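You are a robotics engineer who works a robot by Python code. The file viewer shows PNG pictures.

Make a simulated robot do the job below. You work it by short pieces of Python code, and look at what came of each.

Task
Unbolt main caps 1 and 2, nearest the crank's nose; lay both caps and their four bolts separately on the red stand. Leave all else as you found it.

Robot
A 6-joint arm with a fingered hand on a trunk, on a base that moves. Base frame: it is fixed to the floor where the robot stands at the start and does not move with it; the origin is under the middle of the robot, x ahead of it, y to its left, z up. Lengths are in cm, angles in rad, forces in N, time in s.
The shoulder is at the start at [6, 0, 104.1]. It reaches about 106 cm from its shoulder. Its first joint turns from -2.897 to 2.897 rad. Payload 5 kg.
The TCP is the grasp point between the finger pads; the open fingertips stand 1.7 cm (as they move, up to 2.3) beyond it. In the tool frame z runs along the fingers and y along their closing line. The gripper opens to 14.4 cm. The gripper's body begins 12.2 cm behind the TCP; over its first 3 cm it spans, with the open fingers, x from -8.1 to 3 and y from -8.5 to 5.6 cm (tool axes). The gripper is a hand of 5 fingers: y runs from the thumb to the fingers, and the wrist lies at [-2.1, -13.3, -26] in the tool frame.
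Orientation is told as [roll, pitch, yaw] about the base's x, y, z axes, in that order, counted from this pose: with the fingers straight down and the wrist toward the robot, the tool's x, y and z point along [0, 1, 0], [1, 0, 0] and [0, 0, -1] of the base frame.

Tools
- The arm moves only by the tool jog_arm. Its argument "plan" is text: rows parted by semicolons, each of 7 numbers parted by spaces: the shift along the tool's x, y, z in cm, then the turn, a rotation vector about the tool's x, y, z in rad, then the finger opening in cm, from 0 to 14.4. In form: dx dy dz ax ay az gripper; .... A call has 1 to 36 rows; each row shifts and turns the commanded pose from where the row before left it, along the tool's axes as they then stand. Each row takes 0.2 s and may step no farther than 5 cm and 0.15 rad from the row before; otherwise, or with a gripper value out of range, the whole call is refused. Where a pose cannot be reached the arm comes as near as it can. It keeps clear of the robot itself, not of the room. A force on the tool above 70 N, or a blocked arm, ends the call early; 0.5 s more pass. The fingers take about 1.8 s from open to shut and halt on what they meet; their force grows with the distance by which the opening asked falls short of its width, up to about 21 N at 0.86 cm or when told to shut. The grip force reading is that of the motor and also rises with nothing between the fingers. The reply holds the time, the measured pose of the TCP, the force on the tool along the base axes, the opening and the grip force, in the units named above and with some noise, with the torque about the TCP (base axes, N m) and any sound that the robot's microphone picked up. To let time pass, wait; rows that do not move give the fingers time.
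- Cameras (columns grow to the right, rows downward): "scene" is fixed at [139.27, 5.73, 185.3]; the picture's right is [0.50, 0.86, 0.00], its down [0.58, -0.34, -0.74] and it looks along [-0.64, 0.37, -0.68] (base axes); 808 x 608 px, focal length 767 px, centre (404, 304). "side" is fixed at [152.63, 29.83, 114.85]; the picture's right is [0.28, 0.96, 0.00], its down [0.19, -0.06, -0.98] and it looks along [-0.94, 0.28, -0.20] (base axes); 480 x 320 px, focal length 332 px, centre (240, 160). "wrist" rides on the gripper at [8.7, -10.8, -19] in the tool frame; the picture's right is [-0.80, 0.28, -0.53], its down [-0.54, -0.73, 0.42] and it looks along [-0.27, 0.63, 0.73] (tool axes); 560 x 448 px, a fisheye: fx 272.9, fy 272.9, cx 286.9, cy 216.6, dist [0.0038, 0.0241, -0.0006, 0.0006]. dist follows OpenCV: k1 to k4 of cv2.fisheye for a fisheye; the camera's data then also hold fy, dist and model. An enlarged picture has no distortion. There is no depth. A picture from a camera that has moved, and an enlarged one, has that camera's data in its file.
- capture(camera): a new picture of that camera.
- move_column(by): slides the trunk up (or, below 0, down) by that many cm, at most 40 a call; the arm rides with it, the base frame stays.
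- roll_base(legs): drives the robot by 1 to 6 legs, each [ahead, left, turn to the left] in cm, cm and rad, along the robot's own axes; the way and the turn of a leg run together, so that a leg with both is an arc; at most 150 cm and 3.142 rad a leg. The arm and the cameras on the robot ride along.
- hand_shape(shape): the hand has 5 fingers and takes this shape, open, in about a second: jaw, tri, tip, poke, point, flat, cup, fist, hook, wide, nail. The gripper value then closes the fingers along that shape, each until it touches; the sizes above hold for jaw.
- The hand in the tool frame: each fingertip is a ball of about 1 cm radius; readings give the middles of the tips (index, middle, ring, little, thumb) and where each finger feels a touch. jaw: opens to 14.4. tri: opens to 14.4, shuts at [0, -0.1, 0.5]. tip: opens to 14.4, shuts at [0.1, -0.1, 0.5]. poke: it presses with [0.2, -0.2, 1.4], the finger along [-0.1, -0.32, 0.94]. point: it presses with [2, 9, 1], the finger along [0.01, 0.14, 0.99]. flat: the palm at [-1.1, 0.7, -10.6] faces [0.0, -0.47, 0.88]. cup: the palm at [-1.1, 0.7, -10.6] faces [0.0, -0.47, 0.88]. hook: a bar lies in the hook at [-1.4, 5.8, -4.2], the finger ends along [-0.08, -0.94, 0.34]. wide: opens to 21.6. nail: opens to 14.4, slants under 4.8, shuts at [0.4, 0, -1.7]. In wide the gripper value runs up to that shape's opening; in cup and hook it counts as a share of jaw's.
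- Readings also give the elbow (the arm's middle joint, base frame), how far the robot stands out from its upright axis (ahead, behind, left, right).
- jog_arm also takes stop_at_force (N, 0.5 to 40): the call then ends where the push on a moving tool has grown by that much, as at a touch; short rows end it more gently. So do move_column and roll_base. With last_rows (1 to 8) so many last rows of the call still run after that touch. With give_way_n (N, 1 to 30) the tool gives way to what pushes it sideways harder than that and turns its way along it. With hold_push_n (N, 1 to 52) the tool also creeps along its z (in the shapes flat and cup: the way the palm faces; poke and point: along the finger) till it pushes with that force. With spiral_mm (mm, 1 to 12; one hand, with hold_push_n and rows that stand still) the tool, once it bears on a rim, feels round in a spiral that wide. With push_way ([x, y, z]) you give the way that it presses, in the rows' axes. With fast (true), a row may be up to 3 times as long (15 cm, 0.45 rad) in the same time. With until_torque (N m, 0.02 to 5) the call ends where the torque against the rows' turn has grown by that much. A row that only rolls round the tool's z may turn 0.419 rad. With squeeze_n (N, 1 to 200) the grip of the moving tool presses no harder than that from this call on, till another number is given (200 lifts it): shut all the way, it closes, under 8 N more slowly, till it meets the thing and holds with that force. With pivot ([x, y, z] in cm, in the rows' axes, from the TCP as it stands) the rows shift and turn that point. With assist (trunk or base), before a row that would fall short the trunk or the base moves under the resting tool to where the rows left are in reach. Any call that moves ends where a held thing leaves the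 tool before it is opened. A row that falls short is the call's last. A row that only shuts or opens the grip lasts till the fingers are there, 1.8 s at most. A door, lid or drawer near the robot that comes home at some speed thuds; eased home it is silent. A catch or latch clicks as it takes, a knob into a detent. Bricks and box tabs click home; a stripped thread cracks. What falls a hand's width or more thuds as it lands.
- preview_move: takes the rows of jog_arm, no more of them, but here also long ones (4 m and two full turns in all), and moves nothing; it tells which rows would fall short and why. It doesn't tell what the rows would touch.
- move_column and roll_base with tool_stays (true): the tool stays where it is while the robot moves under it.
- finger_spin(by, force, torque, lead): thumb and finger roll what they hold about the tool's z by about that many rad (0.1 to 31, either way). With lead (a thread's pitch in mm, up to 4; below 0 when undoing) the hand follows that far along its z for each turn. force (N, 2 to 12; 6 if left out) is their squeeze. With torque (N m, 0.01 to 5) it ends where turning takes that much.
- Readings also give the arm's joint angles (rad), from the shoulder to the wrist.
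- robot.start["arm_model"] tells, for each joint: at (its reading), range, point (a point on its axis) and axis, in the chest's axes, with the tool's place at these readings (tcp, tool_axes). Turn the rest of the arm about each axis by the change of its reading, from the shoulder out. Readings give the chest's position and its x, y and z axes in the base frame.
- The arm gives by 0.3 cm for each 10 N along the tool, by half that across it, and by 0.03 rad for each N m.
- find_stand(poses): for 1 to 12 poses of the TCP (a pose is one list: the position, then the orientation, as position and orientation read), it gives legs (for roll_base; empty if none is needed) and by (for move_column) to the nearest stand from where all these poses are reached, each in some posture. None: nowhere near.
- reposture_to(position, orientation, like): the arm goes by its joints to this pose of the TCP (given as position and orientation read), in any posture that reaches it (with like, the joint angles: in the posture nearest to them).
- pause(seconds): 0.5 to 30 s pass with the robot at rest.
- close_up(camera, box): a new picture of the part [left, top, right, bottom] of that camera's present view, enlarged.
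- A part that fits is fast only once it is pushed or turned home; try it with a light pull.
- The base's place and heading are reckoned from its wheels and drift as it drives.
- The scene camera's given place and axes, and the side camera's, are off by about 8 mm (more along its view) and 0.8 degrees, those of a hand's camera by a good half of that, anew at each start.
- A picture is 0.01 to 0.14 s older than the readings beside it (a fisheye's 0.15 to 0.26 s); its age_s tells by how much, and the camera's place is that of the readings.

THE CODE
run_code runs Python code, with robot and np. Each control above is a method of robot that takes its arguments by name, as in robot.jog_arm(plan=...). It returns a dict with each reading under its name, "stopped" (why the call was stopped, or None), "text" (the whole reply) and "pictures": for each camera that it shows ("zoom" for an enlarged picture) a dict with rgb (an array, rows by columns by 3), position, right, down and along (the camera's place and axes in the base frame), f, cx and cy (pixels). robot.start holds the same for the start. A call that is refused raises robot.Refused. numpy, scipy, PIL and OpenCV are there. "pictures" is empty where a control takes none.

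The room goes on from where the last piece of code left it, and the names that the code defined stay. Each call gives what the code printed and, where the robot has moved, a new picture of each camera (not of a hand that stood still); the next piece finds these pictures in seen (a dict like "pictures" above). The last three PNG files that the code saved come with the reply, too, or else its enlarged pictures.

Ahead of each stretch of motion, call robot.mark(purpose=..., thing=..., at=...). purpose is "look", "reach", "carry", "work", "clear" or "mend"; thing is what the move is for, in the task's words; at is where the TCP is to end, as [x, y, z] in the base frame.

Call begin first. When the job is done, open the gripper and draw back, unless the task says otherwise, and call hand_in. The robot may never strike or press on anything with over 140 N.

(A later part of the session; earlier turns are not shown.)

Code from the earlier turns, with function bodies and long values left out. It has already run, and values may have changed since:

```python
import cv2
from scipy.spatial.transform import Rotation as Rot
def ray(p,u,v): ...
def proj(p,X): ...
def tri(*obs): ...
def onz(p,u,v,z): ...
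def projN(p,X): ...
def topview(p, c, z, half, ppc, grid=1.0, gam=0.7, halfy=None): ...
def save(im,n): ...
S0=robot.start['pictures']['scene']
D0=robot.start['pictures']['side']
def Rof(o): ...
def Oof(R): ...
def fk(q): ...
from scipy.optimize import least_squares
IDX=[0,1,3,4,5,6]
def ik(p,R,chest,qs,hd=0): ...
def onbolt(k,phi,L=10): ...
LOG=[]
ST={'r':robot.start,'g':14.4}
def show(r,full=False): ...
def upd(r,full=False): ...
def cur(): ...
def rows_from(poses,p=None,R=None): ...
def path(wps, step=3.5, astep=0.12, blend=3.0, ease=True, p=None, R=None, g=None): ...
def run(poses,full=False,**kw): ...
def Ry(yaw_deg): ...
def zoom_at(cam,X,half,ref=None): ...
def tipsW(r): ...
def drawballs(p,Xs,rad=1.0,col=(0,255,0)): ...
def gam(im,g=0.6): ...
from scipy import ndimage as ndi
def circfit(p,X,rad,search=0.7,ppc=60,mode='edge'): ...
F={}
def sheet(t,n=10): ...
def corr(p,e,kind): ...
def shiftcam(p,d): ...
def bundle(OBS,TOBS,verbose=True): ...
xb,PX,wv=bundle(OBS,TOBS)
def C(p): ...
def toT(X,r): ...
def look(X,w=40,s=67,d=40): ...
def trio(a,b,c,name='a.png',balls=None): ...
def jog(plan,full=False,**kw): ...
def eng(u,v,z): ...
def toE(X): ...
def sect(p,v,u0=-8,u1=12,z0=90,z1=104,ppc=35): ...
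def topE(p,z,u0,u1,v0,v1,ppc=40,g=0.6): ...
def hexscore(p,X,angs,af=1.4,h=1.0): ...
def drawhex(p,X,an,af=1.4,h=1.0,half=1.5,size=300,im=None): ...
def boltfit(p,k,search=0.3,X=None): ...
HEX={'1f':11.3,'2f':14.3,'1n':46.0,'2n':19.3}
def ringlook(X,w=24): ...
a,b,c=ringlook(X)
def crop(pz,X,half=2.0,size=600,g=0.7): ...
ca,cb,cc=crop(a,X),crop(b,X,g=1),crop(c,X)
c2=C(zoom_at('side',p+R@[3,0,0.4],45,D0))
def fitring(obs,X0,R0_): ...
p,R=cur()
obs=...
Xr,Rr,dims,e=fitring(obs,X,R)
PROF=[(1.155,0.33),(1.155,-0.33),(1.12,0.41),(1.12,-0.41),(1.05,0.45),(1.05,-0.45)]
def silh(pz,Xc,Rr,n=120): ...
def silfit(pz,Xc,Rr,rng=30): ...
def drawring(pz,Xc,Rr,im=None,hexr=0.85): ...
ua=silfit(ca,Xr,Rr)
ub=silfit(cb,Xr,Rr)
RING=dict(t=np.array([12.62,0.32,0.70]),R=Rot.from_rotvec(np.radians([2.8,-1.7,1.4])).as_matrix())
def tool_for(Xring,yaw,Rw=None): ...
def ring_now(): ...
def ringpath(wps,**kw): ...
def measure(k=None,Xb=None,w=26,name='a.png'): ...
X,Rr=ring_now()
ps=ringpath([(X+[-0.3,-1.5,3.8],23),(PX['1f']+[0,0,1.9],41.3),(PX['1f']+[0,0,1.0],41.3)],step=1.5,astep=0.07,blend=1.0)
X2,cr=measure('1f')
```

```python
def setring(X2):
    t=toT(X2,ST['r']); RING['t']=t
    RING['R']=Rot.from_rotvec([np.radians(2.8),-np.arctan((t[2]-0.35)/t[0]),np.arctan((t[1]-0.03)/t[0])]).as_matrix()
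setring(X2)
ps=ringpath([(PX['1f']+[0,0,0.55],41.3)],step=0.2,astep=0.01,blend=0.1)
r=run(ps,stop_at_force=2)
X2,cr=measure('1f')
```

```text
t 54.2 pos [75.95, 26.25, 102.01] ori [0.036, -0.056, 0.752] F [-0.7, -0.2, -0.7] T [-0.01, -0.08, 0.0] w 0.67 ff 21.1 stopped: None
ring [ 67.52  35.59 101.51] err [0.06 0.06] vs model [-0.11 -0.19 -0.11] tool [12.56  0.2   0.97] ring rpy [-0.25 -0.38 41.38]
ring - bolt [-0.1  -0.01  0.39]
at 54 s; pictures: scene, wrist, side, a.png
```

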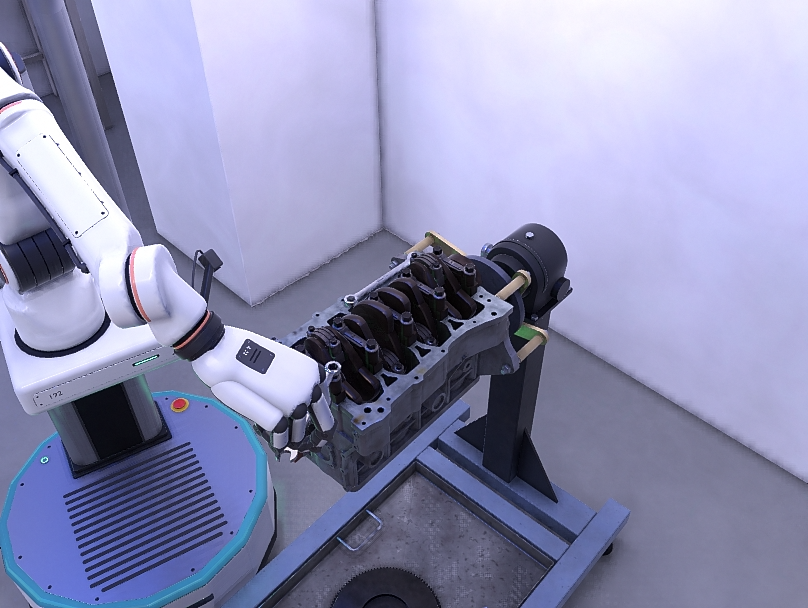

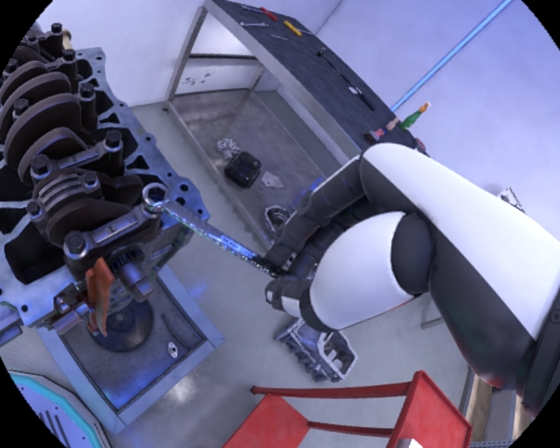

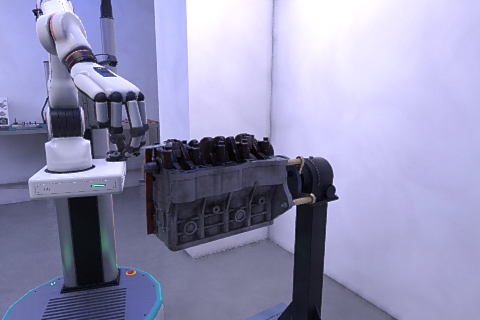

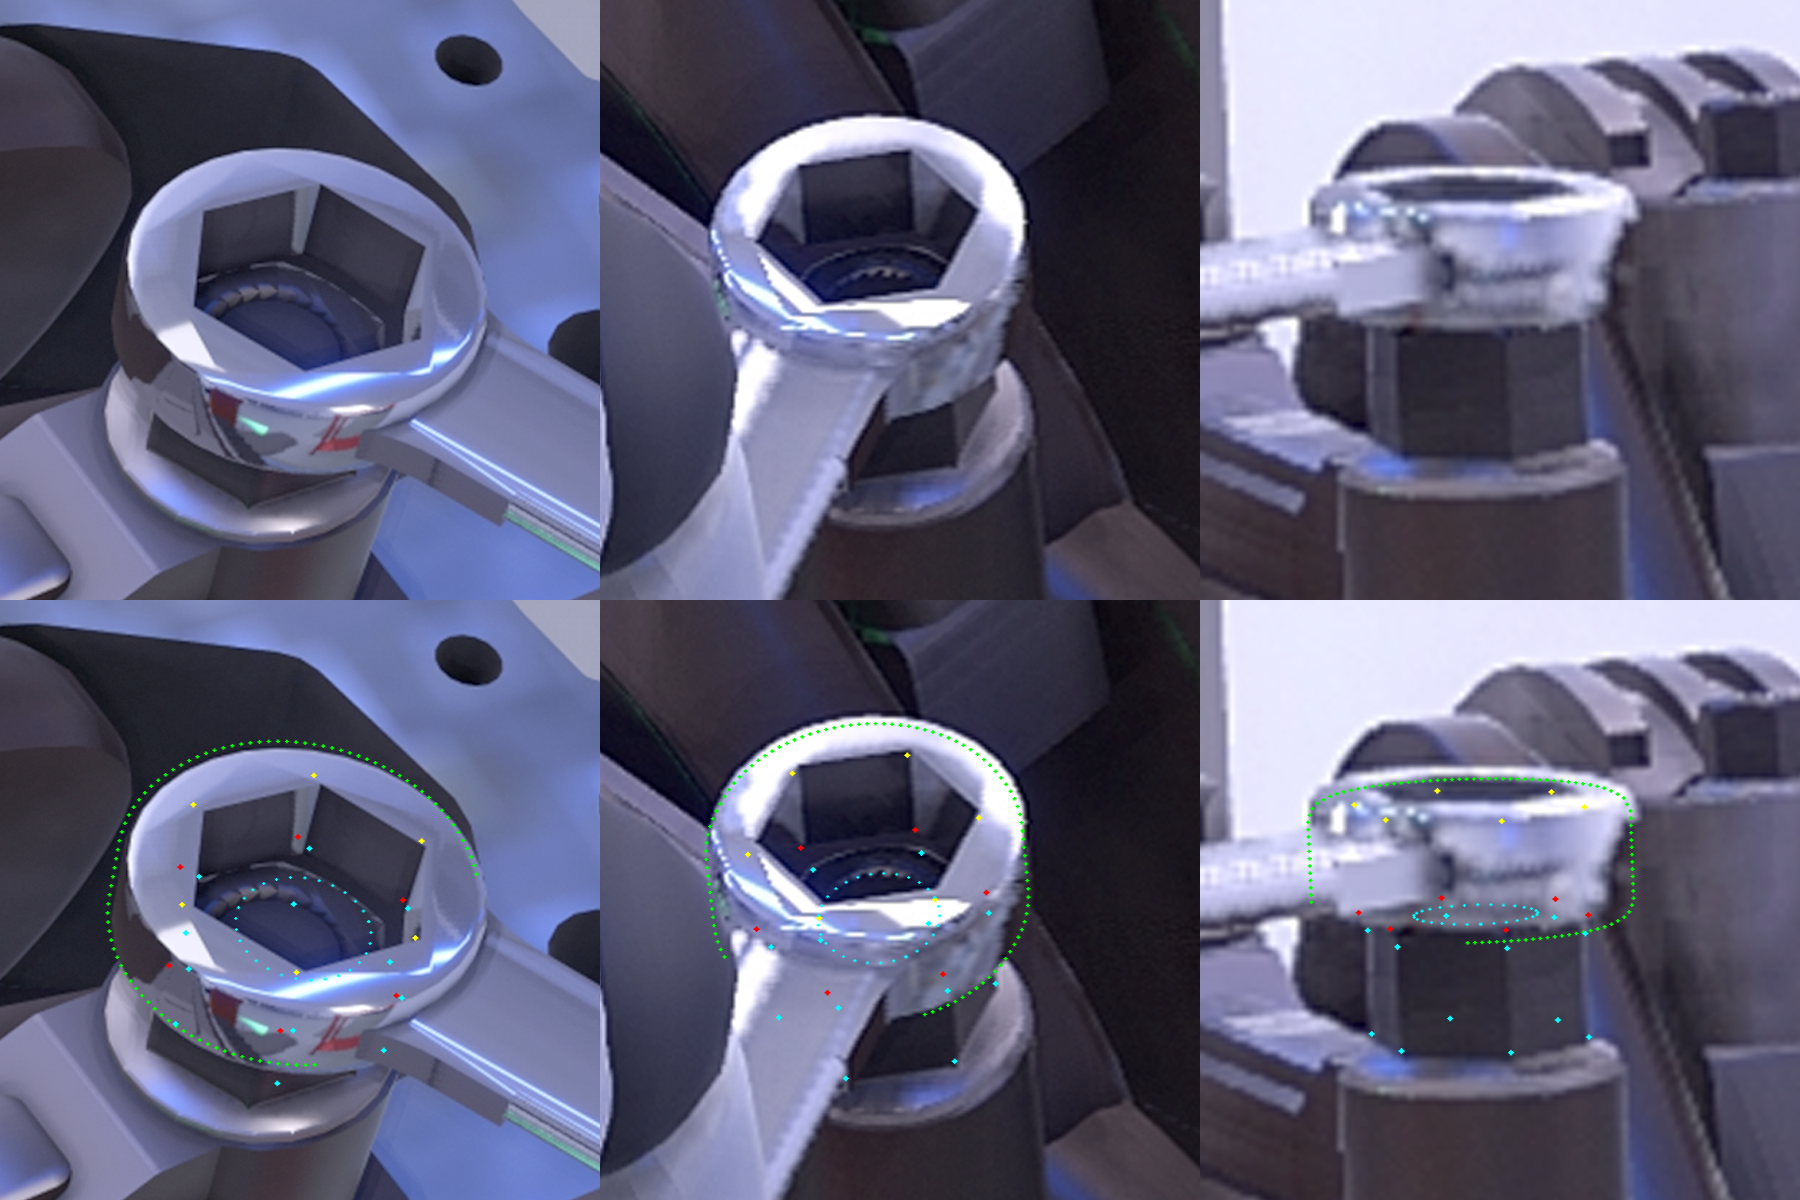

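```python
r=upd(robot.pause(seconds=0.6)); print(r['joint angles'],r['chest position'])
X2,cr=measure('1f')
```

```text
t 54.8 pos [75.97, 26.26, 102.02] ori [0.037, -0.054, 0.752] F [0.3, -0.4, -1.1] T [-0.06, -0.01, 0.01] w 0.67 ff 21.0 stopped: None
[-0.216, 0.164, 0.0, 1.775, 0.394, 0.789, -1.101] [13.03, 3.2, 103.98]
ring [ 67.54  35.58 101.53] err [0.06 0.06] vs model [-0.11 -0.21 -0.11] tool [12.54  0.18  0.96] ring rpy [-0.2  -0.26 41.38]
ring - bolt [-0.09 -0.02  0.41]
at 55 s; pictures: scene, wrist, side, a.png
```

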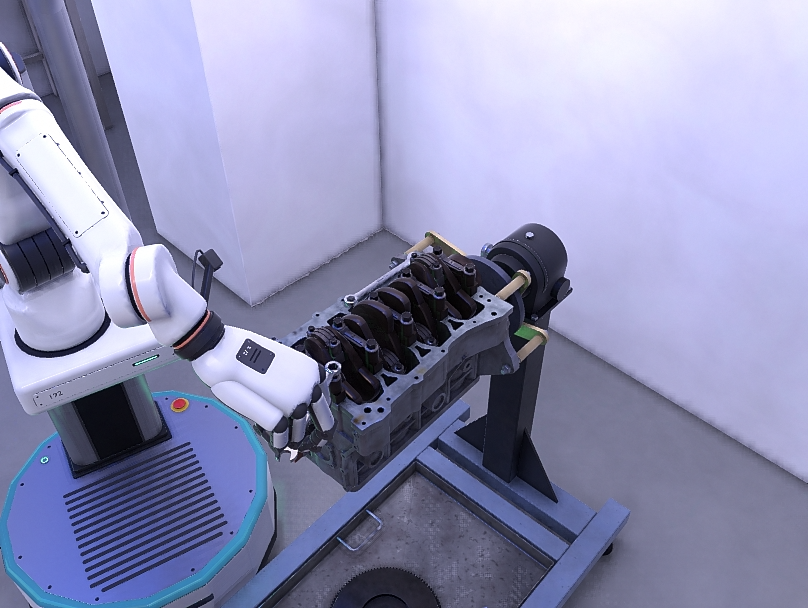

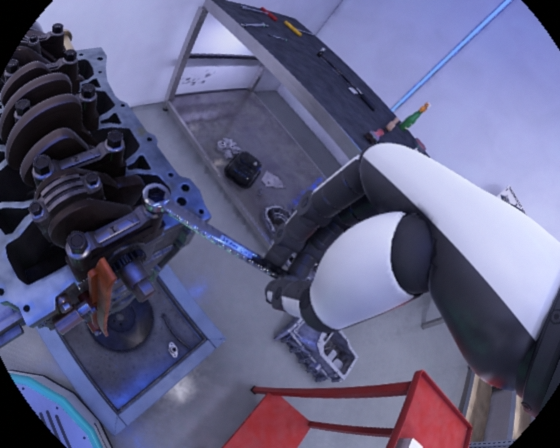

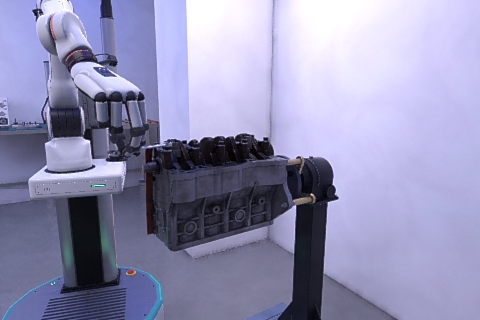

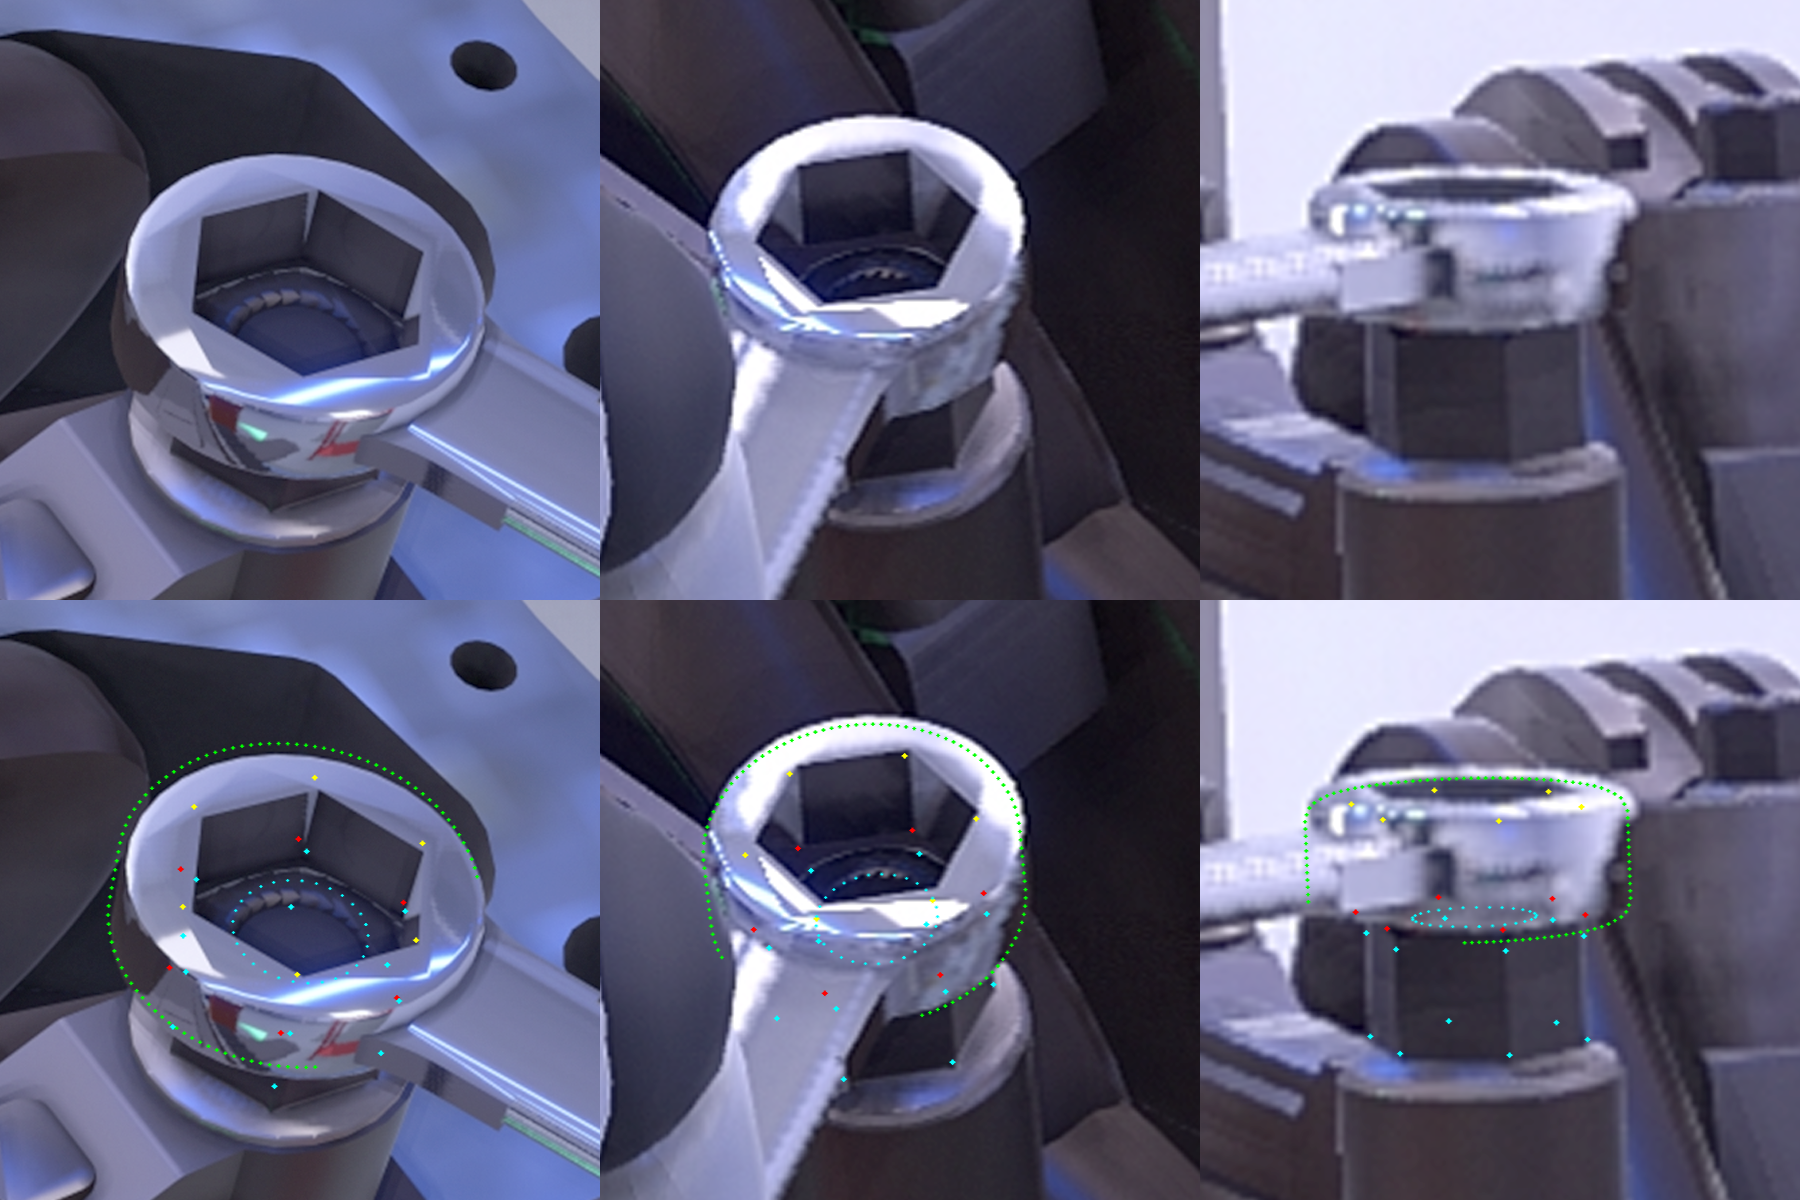

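```python
def wristfix(Wc,keys,verbose=True):
    Wk=C(Wc); obs=[]
    for k in keys:
        u,v=proj(Wk,PX[k])
        if not(25<u<535 and 25<v<423): continue
        zc=C(zoom_at('wrist',PX[k],24,Wk)); Y,r_,im=circfit(zc,PX[k],F[k][1],search=0.4,mode=F[k][2]); obs.append((k,zc,proj(zc,Y),Y-PX[k],im))
    def res(x):
        out=[]
        for k,zc,uv,_,_ in obs:
            O,d=ray(shiftcam(zc,x),*uv); e=(PX[k]-O)-d*((PX[k]-O)@d); out+=list(e/0.02)
        return np.r_[out,x[:3]/0.2,x[3:]/0.003]
    s=least_squares(res,np.zeros(6),loss='cauchy',f_scale=2.5)
    if verbose: print('wrist fix',s.x[:3],np.degrees(s.x[3:]),{o[0]:round(float(np.linalg.norm(s.fun[3*i:3*i+3]))*0.02,2) for i,o in enumerate(obs)})
    return s.x
def triw(obs):
    A=np.zeros((3,3));b=np.zeros(3);rs=[]
    for p,uv,w in obs:
        o,d=ray(p,*uv);M=np.eye(3)-np.outer(d,d);A+=w*M;b+=w*M@o;rs.append((o,M))
    X=np.linalg.solve(A,b); return X,np.array([np.linalg.norm(M@(X-o)) for o,M in rs])
def measure(k,keys,use='wsd',name='a.png',Xb=None):
    X,Rr=ring_now(); Wc=robot.capture(camera='wrist')['pictures']['wrist']
    fx=wristfix(Wc,keys)
    Xc=X-[0,0,0.4]
    a=shiftcam(C(zoom_at('wrist',Xc,30,C(Wc))),fx); b=C(zoom_at('scene',Xc,67,S0)); c=C(zoom_at('side',Xc,40,D0))
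    ca,cb,cc=[crop(q,Xc,2.2,g=g) for q,g in ((a,0.7),(b,0.8),(c,0.7))]
    obs=[(q,silfit(q,X,Rr,50),w) for q,w,ch in ((ca,1,'w'),(cb,1,'s'),(cc,0.25,'d')) if ch in use]
    X2,e=triw(obs); Xb=PX[k] if Xb is None else Xb
    # ring in the hand, as the wrist camera sees it
    Xh=a['position']-fx[:3]+Rot.from_rotvec(fx[3:]).inv().apply(X2-a['position'])
    print('ring',X2,'err',e,'in hand',toT(Xh,ST['r']),'ring rpy',np.degrees(Oof(Rr)),'\nring - bolt',(X2-Xb).round(3))
    ims=[drawring(q,X2,Rr) for q in (ca,cb,cc)]
    th=np.radians(HEX[k]+60*np.arange(6)); V=np.c_[np.cos(th),np.sin(th),0*th]*0.805
    for q,im in zip((ca,cb,cc),ims):
        for Vv in V:
            for dz in (0.13,0.9):
                s_=proj(q,Xb+Vv-[0,0,dz]); cv2.circle(im,(int(s_[0]*16),int(s_[1]*16)),36,(0,255,255),-1,cv2.LINE_AA,4)
        for t in np.linspace(0,6.283,30):
            s_=proj(q,Xb+0.445*np.array([np.cos(t),np.sin(t),0])); cv2.circle(im,(int(s_[0]*16),int(s_[1]*16)),14,(0,255,255),-1,cv2.LINE_AA,4)
    save(np.hstack(ims),name)
    return X2,Xh,(ca,cb,cc)
X2,Xh,cr=measure('1f',['1n','2f','2n','D','C','B','E'])
```

```text
wrist fix [0.02 0.06 0.06] [ 0.16 -0.12  0.07] {'1n': 0.0, '2f': 0.03, '2n': 0.01, 'D': 0.01, 'C': 0.0, 'B': 0.01, 'E': 0.01}
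ring [ 67.58  35.61 101.62] err [0.   0.   0.01] in hand [12.47  0.11  0.96] ring rpy [-0.2  -0.26 41.38] 
ring - bolt [-0.04  0.    0.51]
at 55 s; pictures: a.png
```

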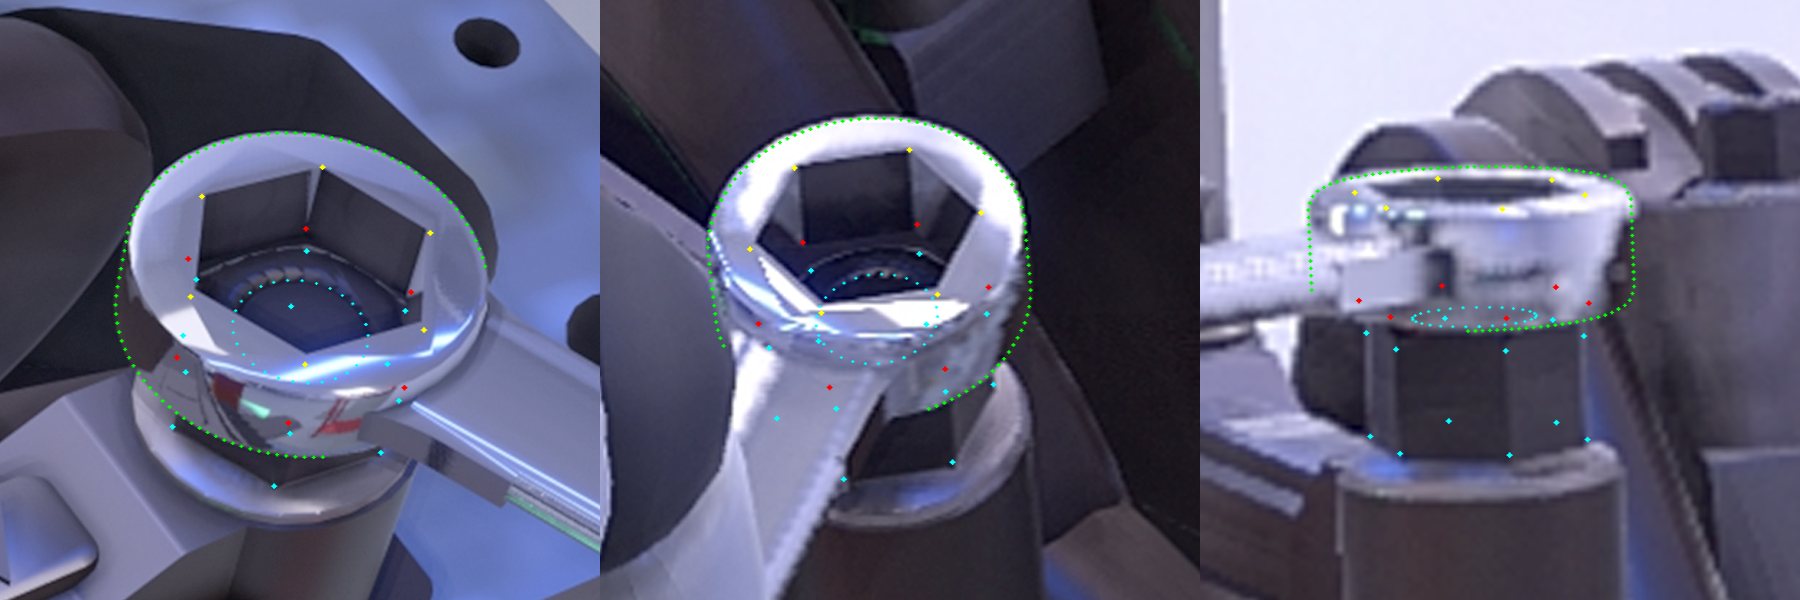

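```python
def rel(d,n=1,rot=None):
    p,R=cur(); d=np.array(d,float)
    return [(p+d*(i+1)/n,R if rot is None else Rot.from_rotvec(np.array(rot)*(i+1)/n).as_matrix()@R,ST['g']) for i in range(n)]
robot.mark(purpose='work',thing='far bolt of main cap 1',at=[75.95,26.25,101.1])
ps=rel([0.03,0,-0.1]); p,R=cur(); ps+=[(p+[0.03,0,-z],R,0) for z in (0.25,0.4,0.55,0.7,0.85,0.95,0.95)]
r=run(ps,stop_at_force=3)
X2,Xh,cr=measure('1f',['1n','2f','2n','D','C','B','E'])
```

```text
t 56.6 pos [76.03, 26.02, 101.21] ori [0.039, -0.054, 0.75] F [0.2, 0.6, -0.9] T [0.02, -0.03, -0.01] w 0.62 ff 20.9 stopped: None
wrist fix [-0.05 -0.01 -0.15] [ 0.07 -0.11  0.14] {'1n': 0.0, '2f': 0.01, '2n': 0.0, 'D': 0.01, 'C': 0.0, 'B': 0.0, 'E': 0.0}
ring [ 67.49  35.57 100.89] err [0.12 0.07 0.28] in hand [12.75  0.26  0.71] ring rpy [-0.08 -0.26 41.28] 
ring - bolt [-0.14 -0.04 -0.23]
at 57 s; pictures: scene, wrist, side, a.png
```

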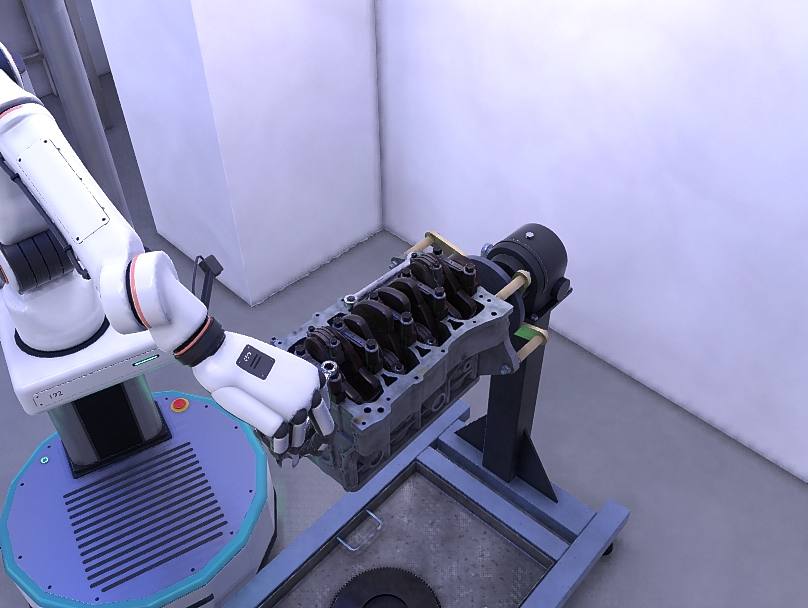

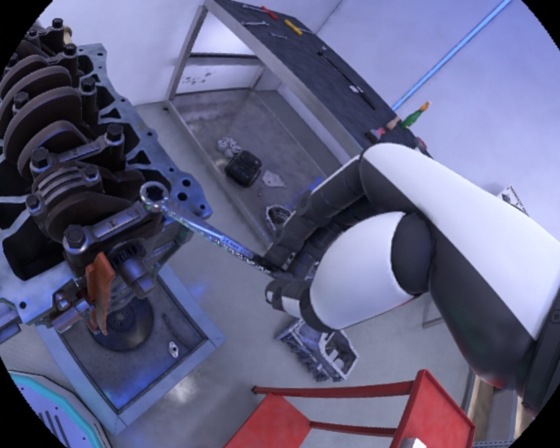

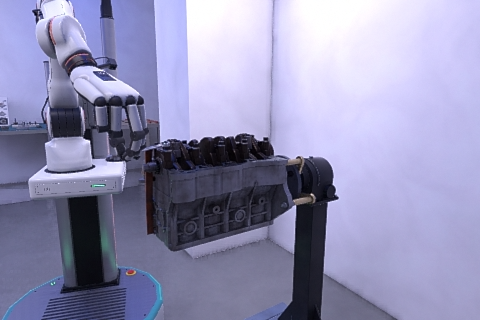

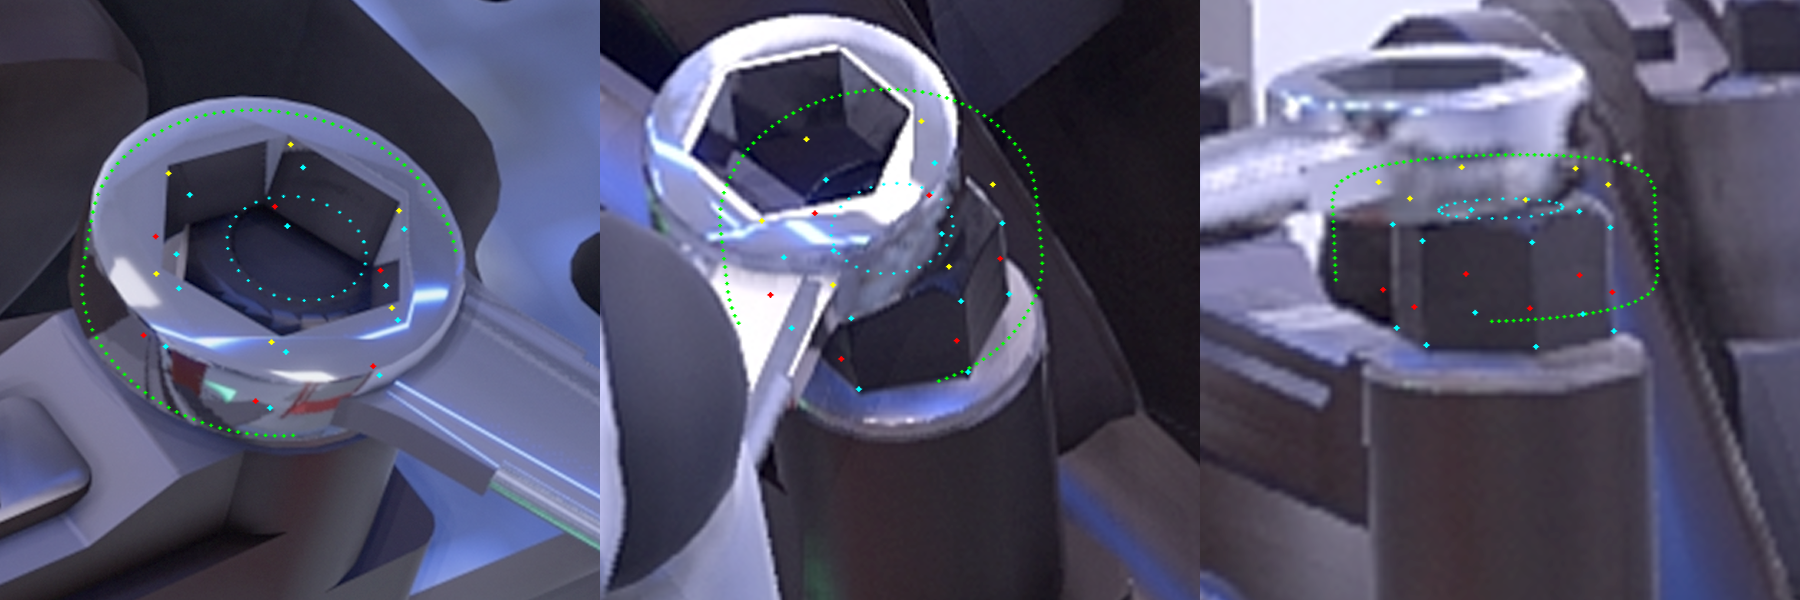

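```python
print(r['joint angles'])
def measure(k,keys,use='wsd',name='a.png',Xb=None,guess=None,rng=50,dR=None):
    X,Rr=ring_now(); Wc=robot.capture(camera='wrist')['pictures']['wrist']
    if guess is not None: X=np.array(guess)
    if dR is not None: Rr=Rr@Rot.from_rotvec(np.radians(dR)).as_matrix()
    fx=wristfix(Wc,keys)
    Xc=X-[0,0,0.4]
    a=shiftcam(C(zoom_at('wrist',Xc,30,C(Wc))),fx); b=C(zoom_at('scene',Xc,67,S0)); c=C(zoom_at('side',Xc,40,D0))
    ca,cb,cc=[crop(q,Xc,2.2,g=g) for q,g in ((a,0.7),(b,0.8),(c,0.7))]
    obs=[(q,silfit(q,X,Rr,rng),w) for q,w,ch in ((ca,1,'w'),(cb,1,'s'),(cc,0.25,'d')) if ch in use]
    X2,e=triw(obs); Xb=PX[k] if Xb is None else Xb
    Xh=a['position']-fx[:3]+Rot.from_rotvec(fx[3:]).inv().apply(X2-a['position'])
    print('ring',X2,'err',e,'in hand',toT(Xh,ST['r']),'ring rpy',np.degrees(Oof(Rr)),'\nring - bolt',[round(float(x),3) for x in X2-Xb])
    ims=[drawring(q,X2,Rr) for q in (ca,cb,cc)]
    th=np.radians(HEX[k]+60*np.arange(6)); V=np.c_[np.cos(th),np.sin(th),0*th]*0.805
    for q,im in zip((ca,cb,cc),ims):
        for Vv in V:
            for dz in (0.13,0.9):
                s_=proj(q,Xb+Vv-[0,0,dz]); cv2.circle(im,(int(s_[0]*16),int(s_[1]*16)),36,(0,255,255),-1,cv2.LINE_AA,4)
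        for t in np.linspace(0,6.283,30):
            s_=proj(q,Xb+0.445*np.array([np.cos(t),np.sin(t),0])); cv2.circle(im,(int(s_[0]*16),int(s_[1]*16)),14,(0,255,255),-1,cv2.LINE_AA,4)
    save(np.hstack(ims),name)
    return X2,Xh,(ca,cb,cc)
K1=['1n','2f','2n','D','C','B','E']
X2,Xh,cr=measure('1f',K1,guess=PX['1f']+[-0.1,-0.5,0.5],dR=[0,4,0])
```

```text
[-0.213, 0.171, 0.0, 1.785, 0.415, 0.773, -1.119]
wrist fix [-0.06 -0.01 -0.17] [ 0.07 -0.13  0.13] {'1n': 0.0, '2f': 0.04, '2n': 0.01, 'D': 0.01, 'C': 0.01, 'B': 0.0, 'E': 0.01}
ring [ 67.27  35.13 101.66] err [0.01 0.01 0.03] in hand [12.6  -0.16 -0.11] ring rpy [ 3.92 -0.26 41.28] 
ring - bolt [-0.356, -0.476, 0.544]
at 57 s; pictures: a.png
```

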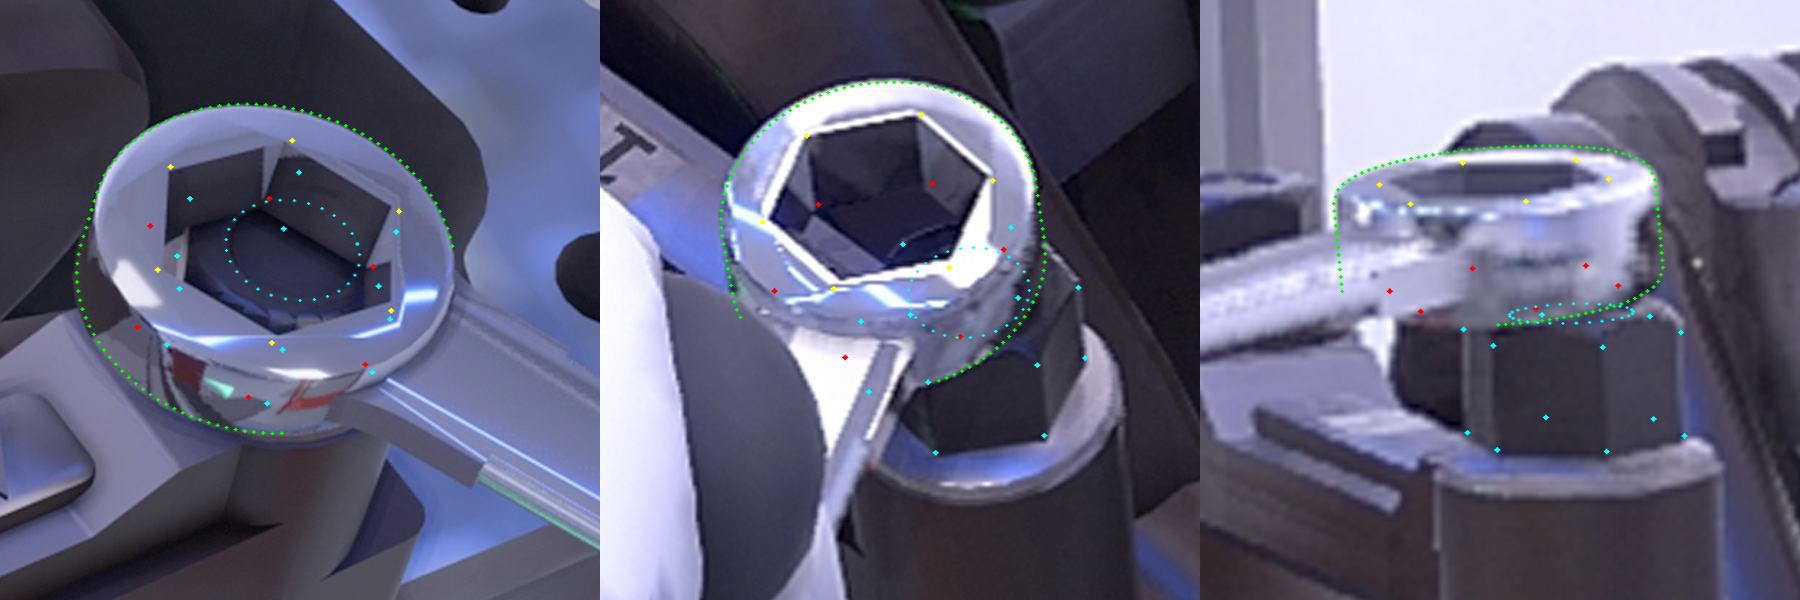

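```python
def dq_for(r0,d,rot=None):
    q=np.array(r0['joint angles']); P,Q,_=fk(q)
    if rot is not None: Q=Rot.from_rotvec(rot).as_matrix()@Q
    q2,e=ik(P+d,Q,np.zeros(3),q); return q2-q
np.set_printoptions(precision=3)
for i in range(-4,0): print(LOG[i]['clock'],LOG[i]['position'],LOG[i]['joint angles'],LOG[i]['chest position'], fk(np.array(LOG[i]['joint angles']))[0]+LOG[i]['chest position']-LOG[i]['position'])
print('expected',dq_for(LOG[-2],np.array([0.03,0,-0.95]))); print('actual  ',np.array(LOG[-1]['joint angles'])-LOG[-2]['joint angles'])
q=np.array(LOG[-1]['joint angles'])
for j in IDX:
    dq=np.zeros(7);dq[j]=0.001; print(j,fk(q+dq)[0]-fk(q)[0])
np.set_printoptions(precision=2)
```

```text
52.6 [75.77, 25.97, 102.49] [-0.222, 0.152, 0.0, 1.773, 0.365, 0.791, -1.07] [13.03, 3.2, 103.98] [-0.083  0.001  0.158]
54.2 [75.95, 26.25, 102.01] [-0.216, 0.162, 0.0, 1.775, 0.394, 0.789, -1.101] [13.02, 3.2, 103.98] [-0.13  -0.23   0.162]
54.8 [75.97, 26.26, 102.02] [-0.216, 0.164, 0.0, 1.775, 0.394, 0.789, -1.101] [13.03, 3.2, 103.98] [-0.143 -0.241  0.031]
56.6 [76.03, 26.02, 101.21] [-0.213, 0.171, 0.0, 1.785, 0.415, 0.773, -1.119] [13.03, 3.2, 103.98] [-0.088 -0.107  0.127]
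expected [ 0.     0.008  0.     0.014  0.022 -0.021 -0.014]
actual   [ 0.003  0.007  0.     0.01   0.021 -0.016 -0.018]
0 [ 0.023 -0.057 -0.   ]
1 [-0.003 -0.001 -0.06 ]
3 [-0.036 -0.008 -0.051]
4 [-0.     0.019  0.01 ]
5 [-0.024  0.012 -0.003]
6 [-0.002  0.005  0.002]
at 57 s; pictures: none, as the robot has not moved
```

```python
def step(dx,dy,dz,n=3,dyaw=0,hold=2,**kw):
    # dx along the spanner, dy across it (toward the fingers), dz up; dyaw in degrees about the ring
    X,Rr=ring_now(); xh=Rr[:,0]*[1,1,0]; xh/=np.linalg.norm(xh); yh=np.array([xh[1],-xh[0],0])
    d=dx*xh+dy*yh+[0,0,dz]; p,R=cur(); ps=[]
    for i in range(1,n+1):
        Q=Rot.from_rotvec([0,0,np.radians(dyaw)*i/n]).as_matrix(); ps.append((X+d*i/n+Q@(p-X),Q@R,0))
    ps+=[ps[-1]]*hold
    r=run(ps,**kw); print('cmd',ps[-1][0]-p,'got',np.array(r['position'])-p,'meanF',r.get('mean force')); return r
def off(X2,k):
    X,Rr=ring_now(); xh=Rr[:,0]*[1,1,0]; xh/=np.linalg.norm(xh); yh=np.array([xh[1],-xh[0],0]); d=X2-PX[k]
    o=np.array([d@xh,d@yh,d[2]]); print('offset along/across/up',[round(float(x),3) for x in o]); return o
r=step(0.1,0.35,0.4)
X2,Xh,cr=measure('1f',K1,guess=PX['1f']+[-0.05,-0.05,0.45],dR=[0,2,0],rng=60); o=off(X2,'1f')
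```

```text
t 57.7 pos [76.19, 26.33, 101.49] ori [0.039, -0.054, 0.75] F [0.5, 0.6, -0.3] T [0.02, 0.01, 0.01] w 0.62 ff 20.8 stopped: None
cmd [0.2  0.31 0.4 ] got [0.16 0.31 0.28] meanF [0.26, 0.38, -0.5]
wrist fix [ 0.04 -0.02 -0.09] [ 0.05 -0.12  0.04] {'1n': 0.0, '2f': 0.03, '2n': 0.01, 'D': 0.01, 'C': 0.01, 'B': 0.0, 'E': 0.01}
ring [ 67.47  35.43 101.61] err [0.   0.   0.01] in hand [12.66 -0.22  0.29] ring rpy [ 1.92 -0.26 41.28] 
ring - bolt [-0.158, -0.172, 0.495]
offset along/across/up [-0.025, -0.232, 0.495]
at 58 s; pictures: scene, wrist, side, a.png
```

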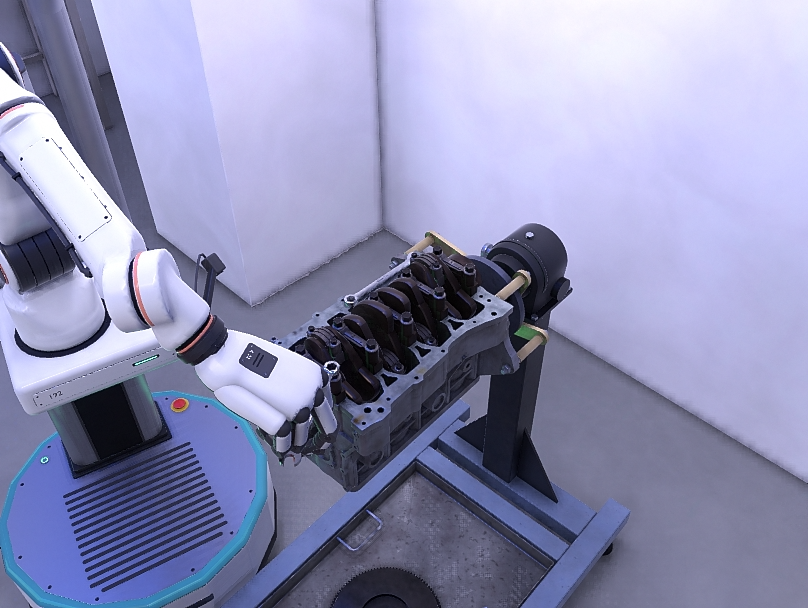

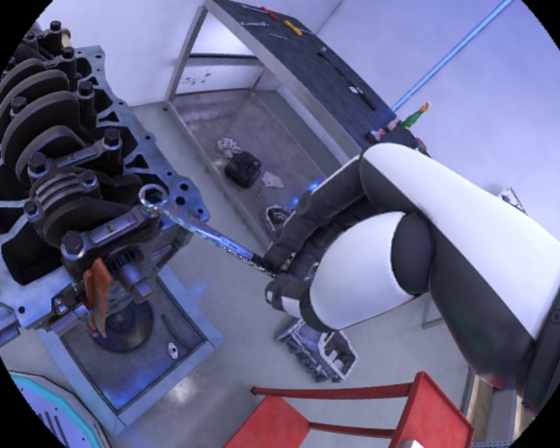

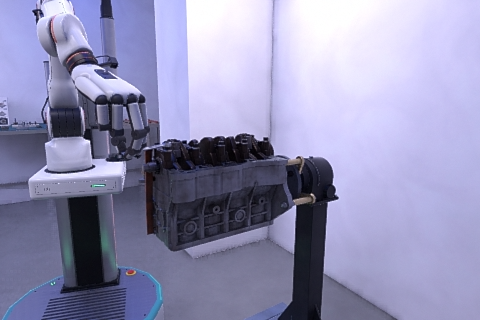

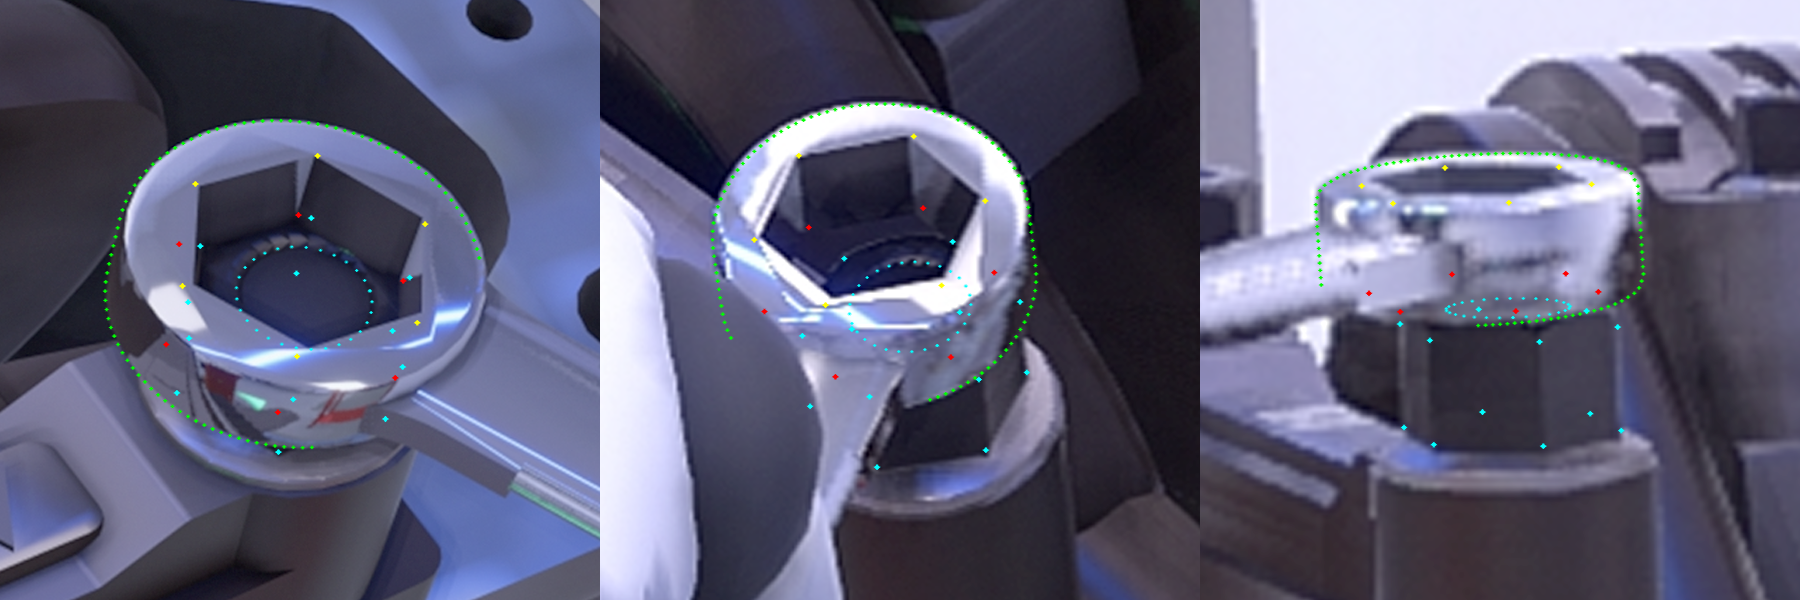

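```python
setring(Xh); print(np.degrees(Oof(ring_now()[1])))
r=step(0.02,0.24,0,n=5,dyaw=-2.6)
X2,Xh,cr=measure('1f',K1,guess=PX['1f']+[0,0,0.3],rng=60); o=off(X2,'1f')
```

```text
[ 2.47 -0.34 44.22]
t 59.2 pos [75.9, 26.26, 101.47] ori [0.041, -0.052, 0.708] F [0.4, 0.4, -0.7] T [-0.01, -0.03, 0.02] w 0.62 ff 20.6 stopped: None
cmd [-0.26 -0.21  0.  ] got [-0.29 -0.07 -0.02] meanF [-0.1, 0.01, -0.52]
wrist fix [-0.    0.08 -0.05] [ 0.12 -0.05  0.01] {'1n': 0.0, '2f': 0.03, '2n': 0.01, 'D': 0.01, 'C': 0.0, 'B': 0.0, 'E': 0.01}
ring [ 67.65  35.74 101.63] err [0.02 0.01 0.08] in hand [12.48 -0.18  0.32] ring rpy [ 2.59 -0.23 41.82] 
ring - bolt [0.029, 0.135, 0.509]
offset along/across/up [0.081, 0.112, 0.509]
at 59 s; pictures: scene, wrist, side, a.png
```

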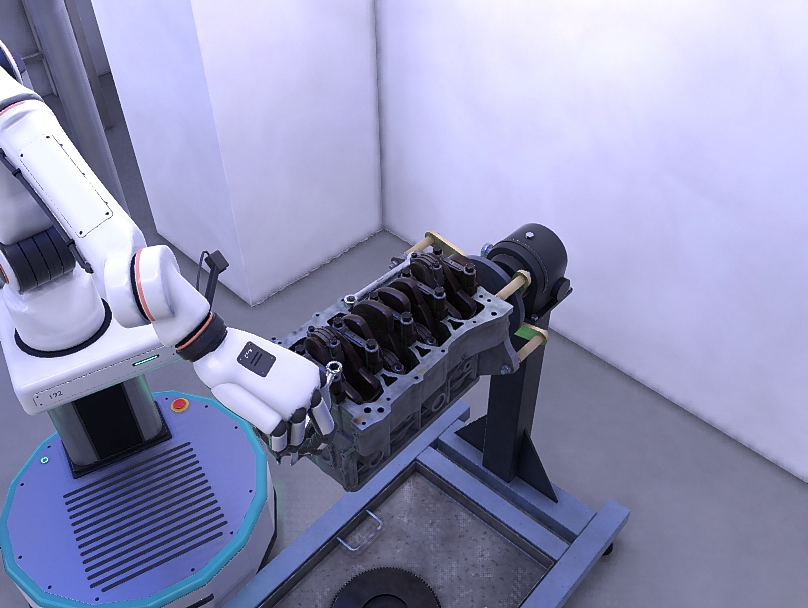

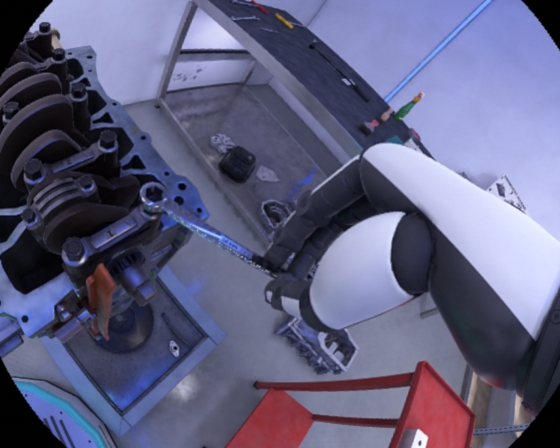

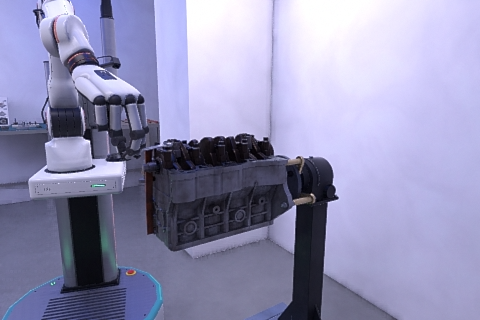

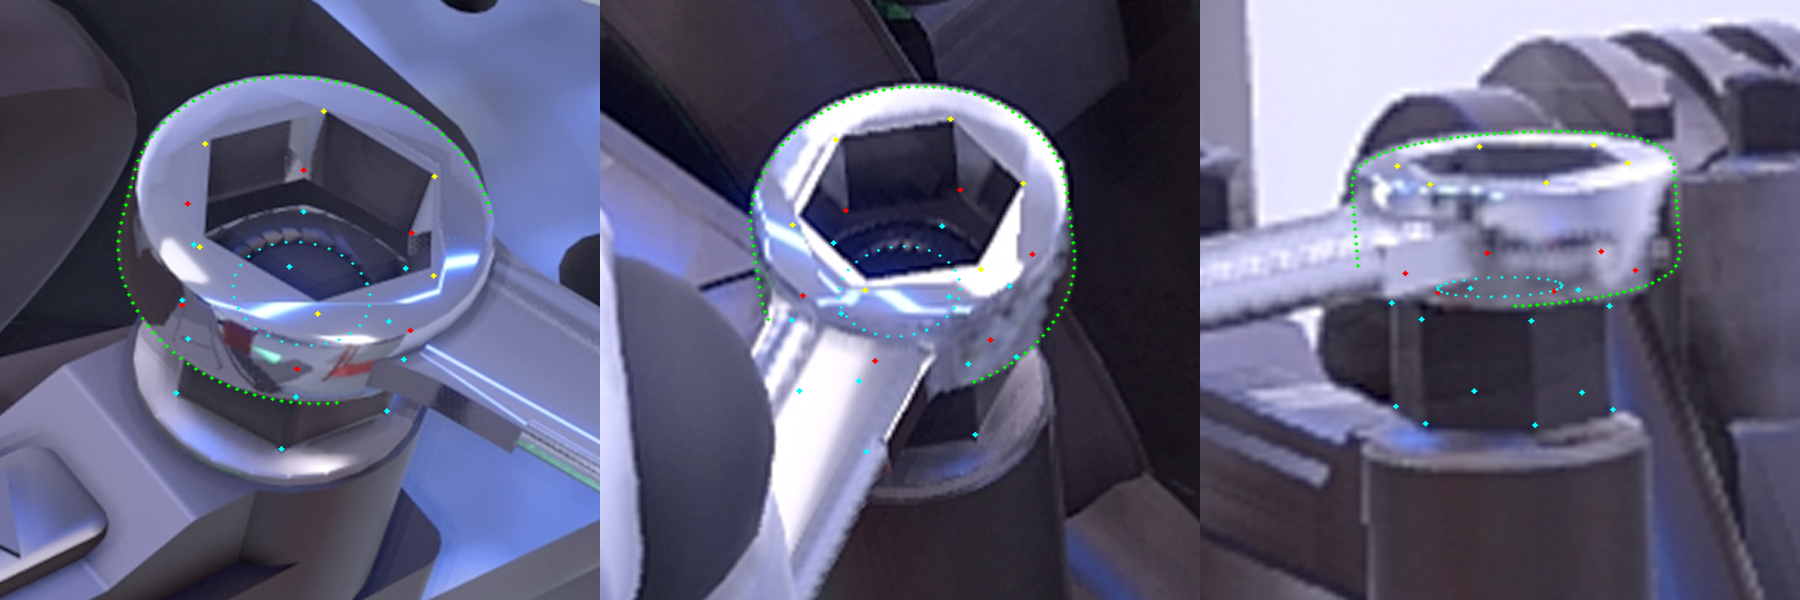

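```python
r=step(-0.10,-0.14,-0.05,n=5)
X2,Xh,cr=measure('1f',K1,guess=PX['1f']+[0,0,0.3],rng=60); o=off(X2,'1f')
```

```text
t 60.7 pos [75.92, 26.02, 101.44] ori [0.039, -0.052, 0.708] F [0.4, -0.6, -0.8] T [-0.01, -0.02, 0.04] w 0.7 ff 21.3 stopped: None
cmd [-0.04 -0.17 -0.05] got [ 0.02 -0.24 -0.03] meanF [0.0, -0.31, -0.82]
wrist fix [-0.04  0.12 -0.04] [ 0.06 -0.08  0.02] {'1n': 0.0, '2f': 0.03, '2n': 0.01, 'D': 0.01, 'C': 0.0, 'B': 0.0, 'E': 0.01}
ring [ 67.79  35.64 101.58] err [0.   0.01 0.02] in hand [12.48  0.01  0.33] ring rpy [ 2.47 -0.23 41.81] 
ring - bolt [0.162, 0.041, 0.456]
offset along/across/up [-0.077, 0.148, 0.456]
at 61 s; pictures: scene, wrist, side, a.png
```

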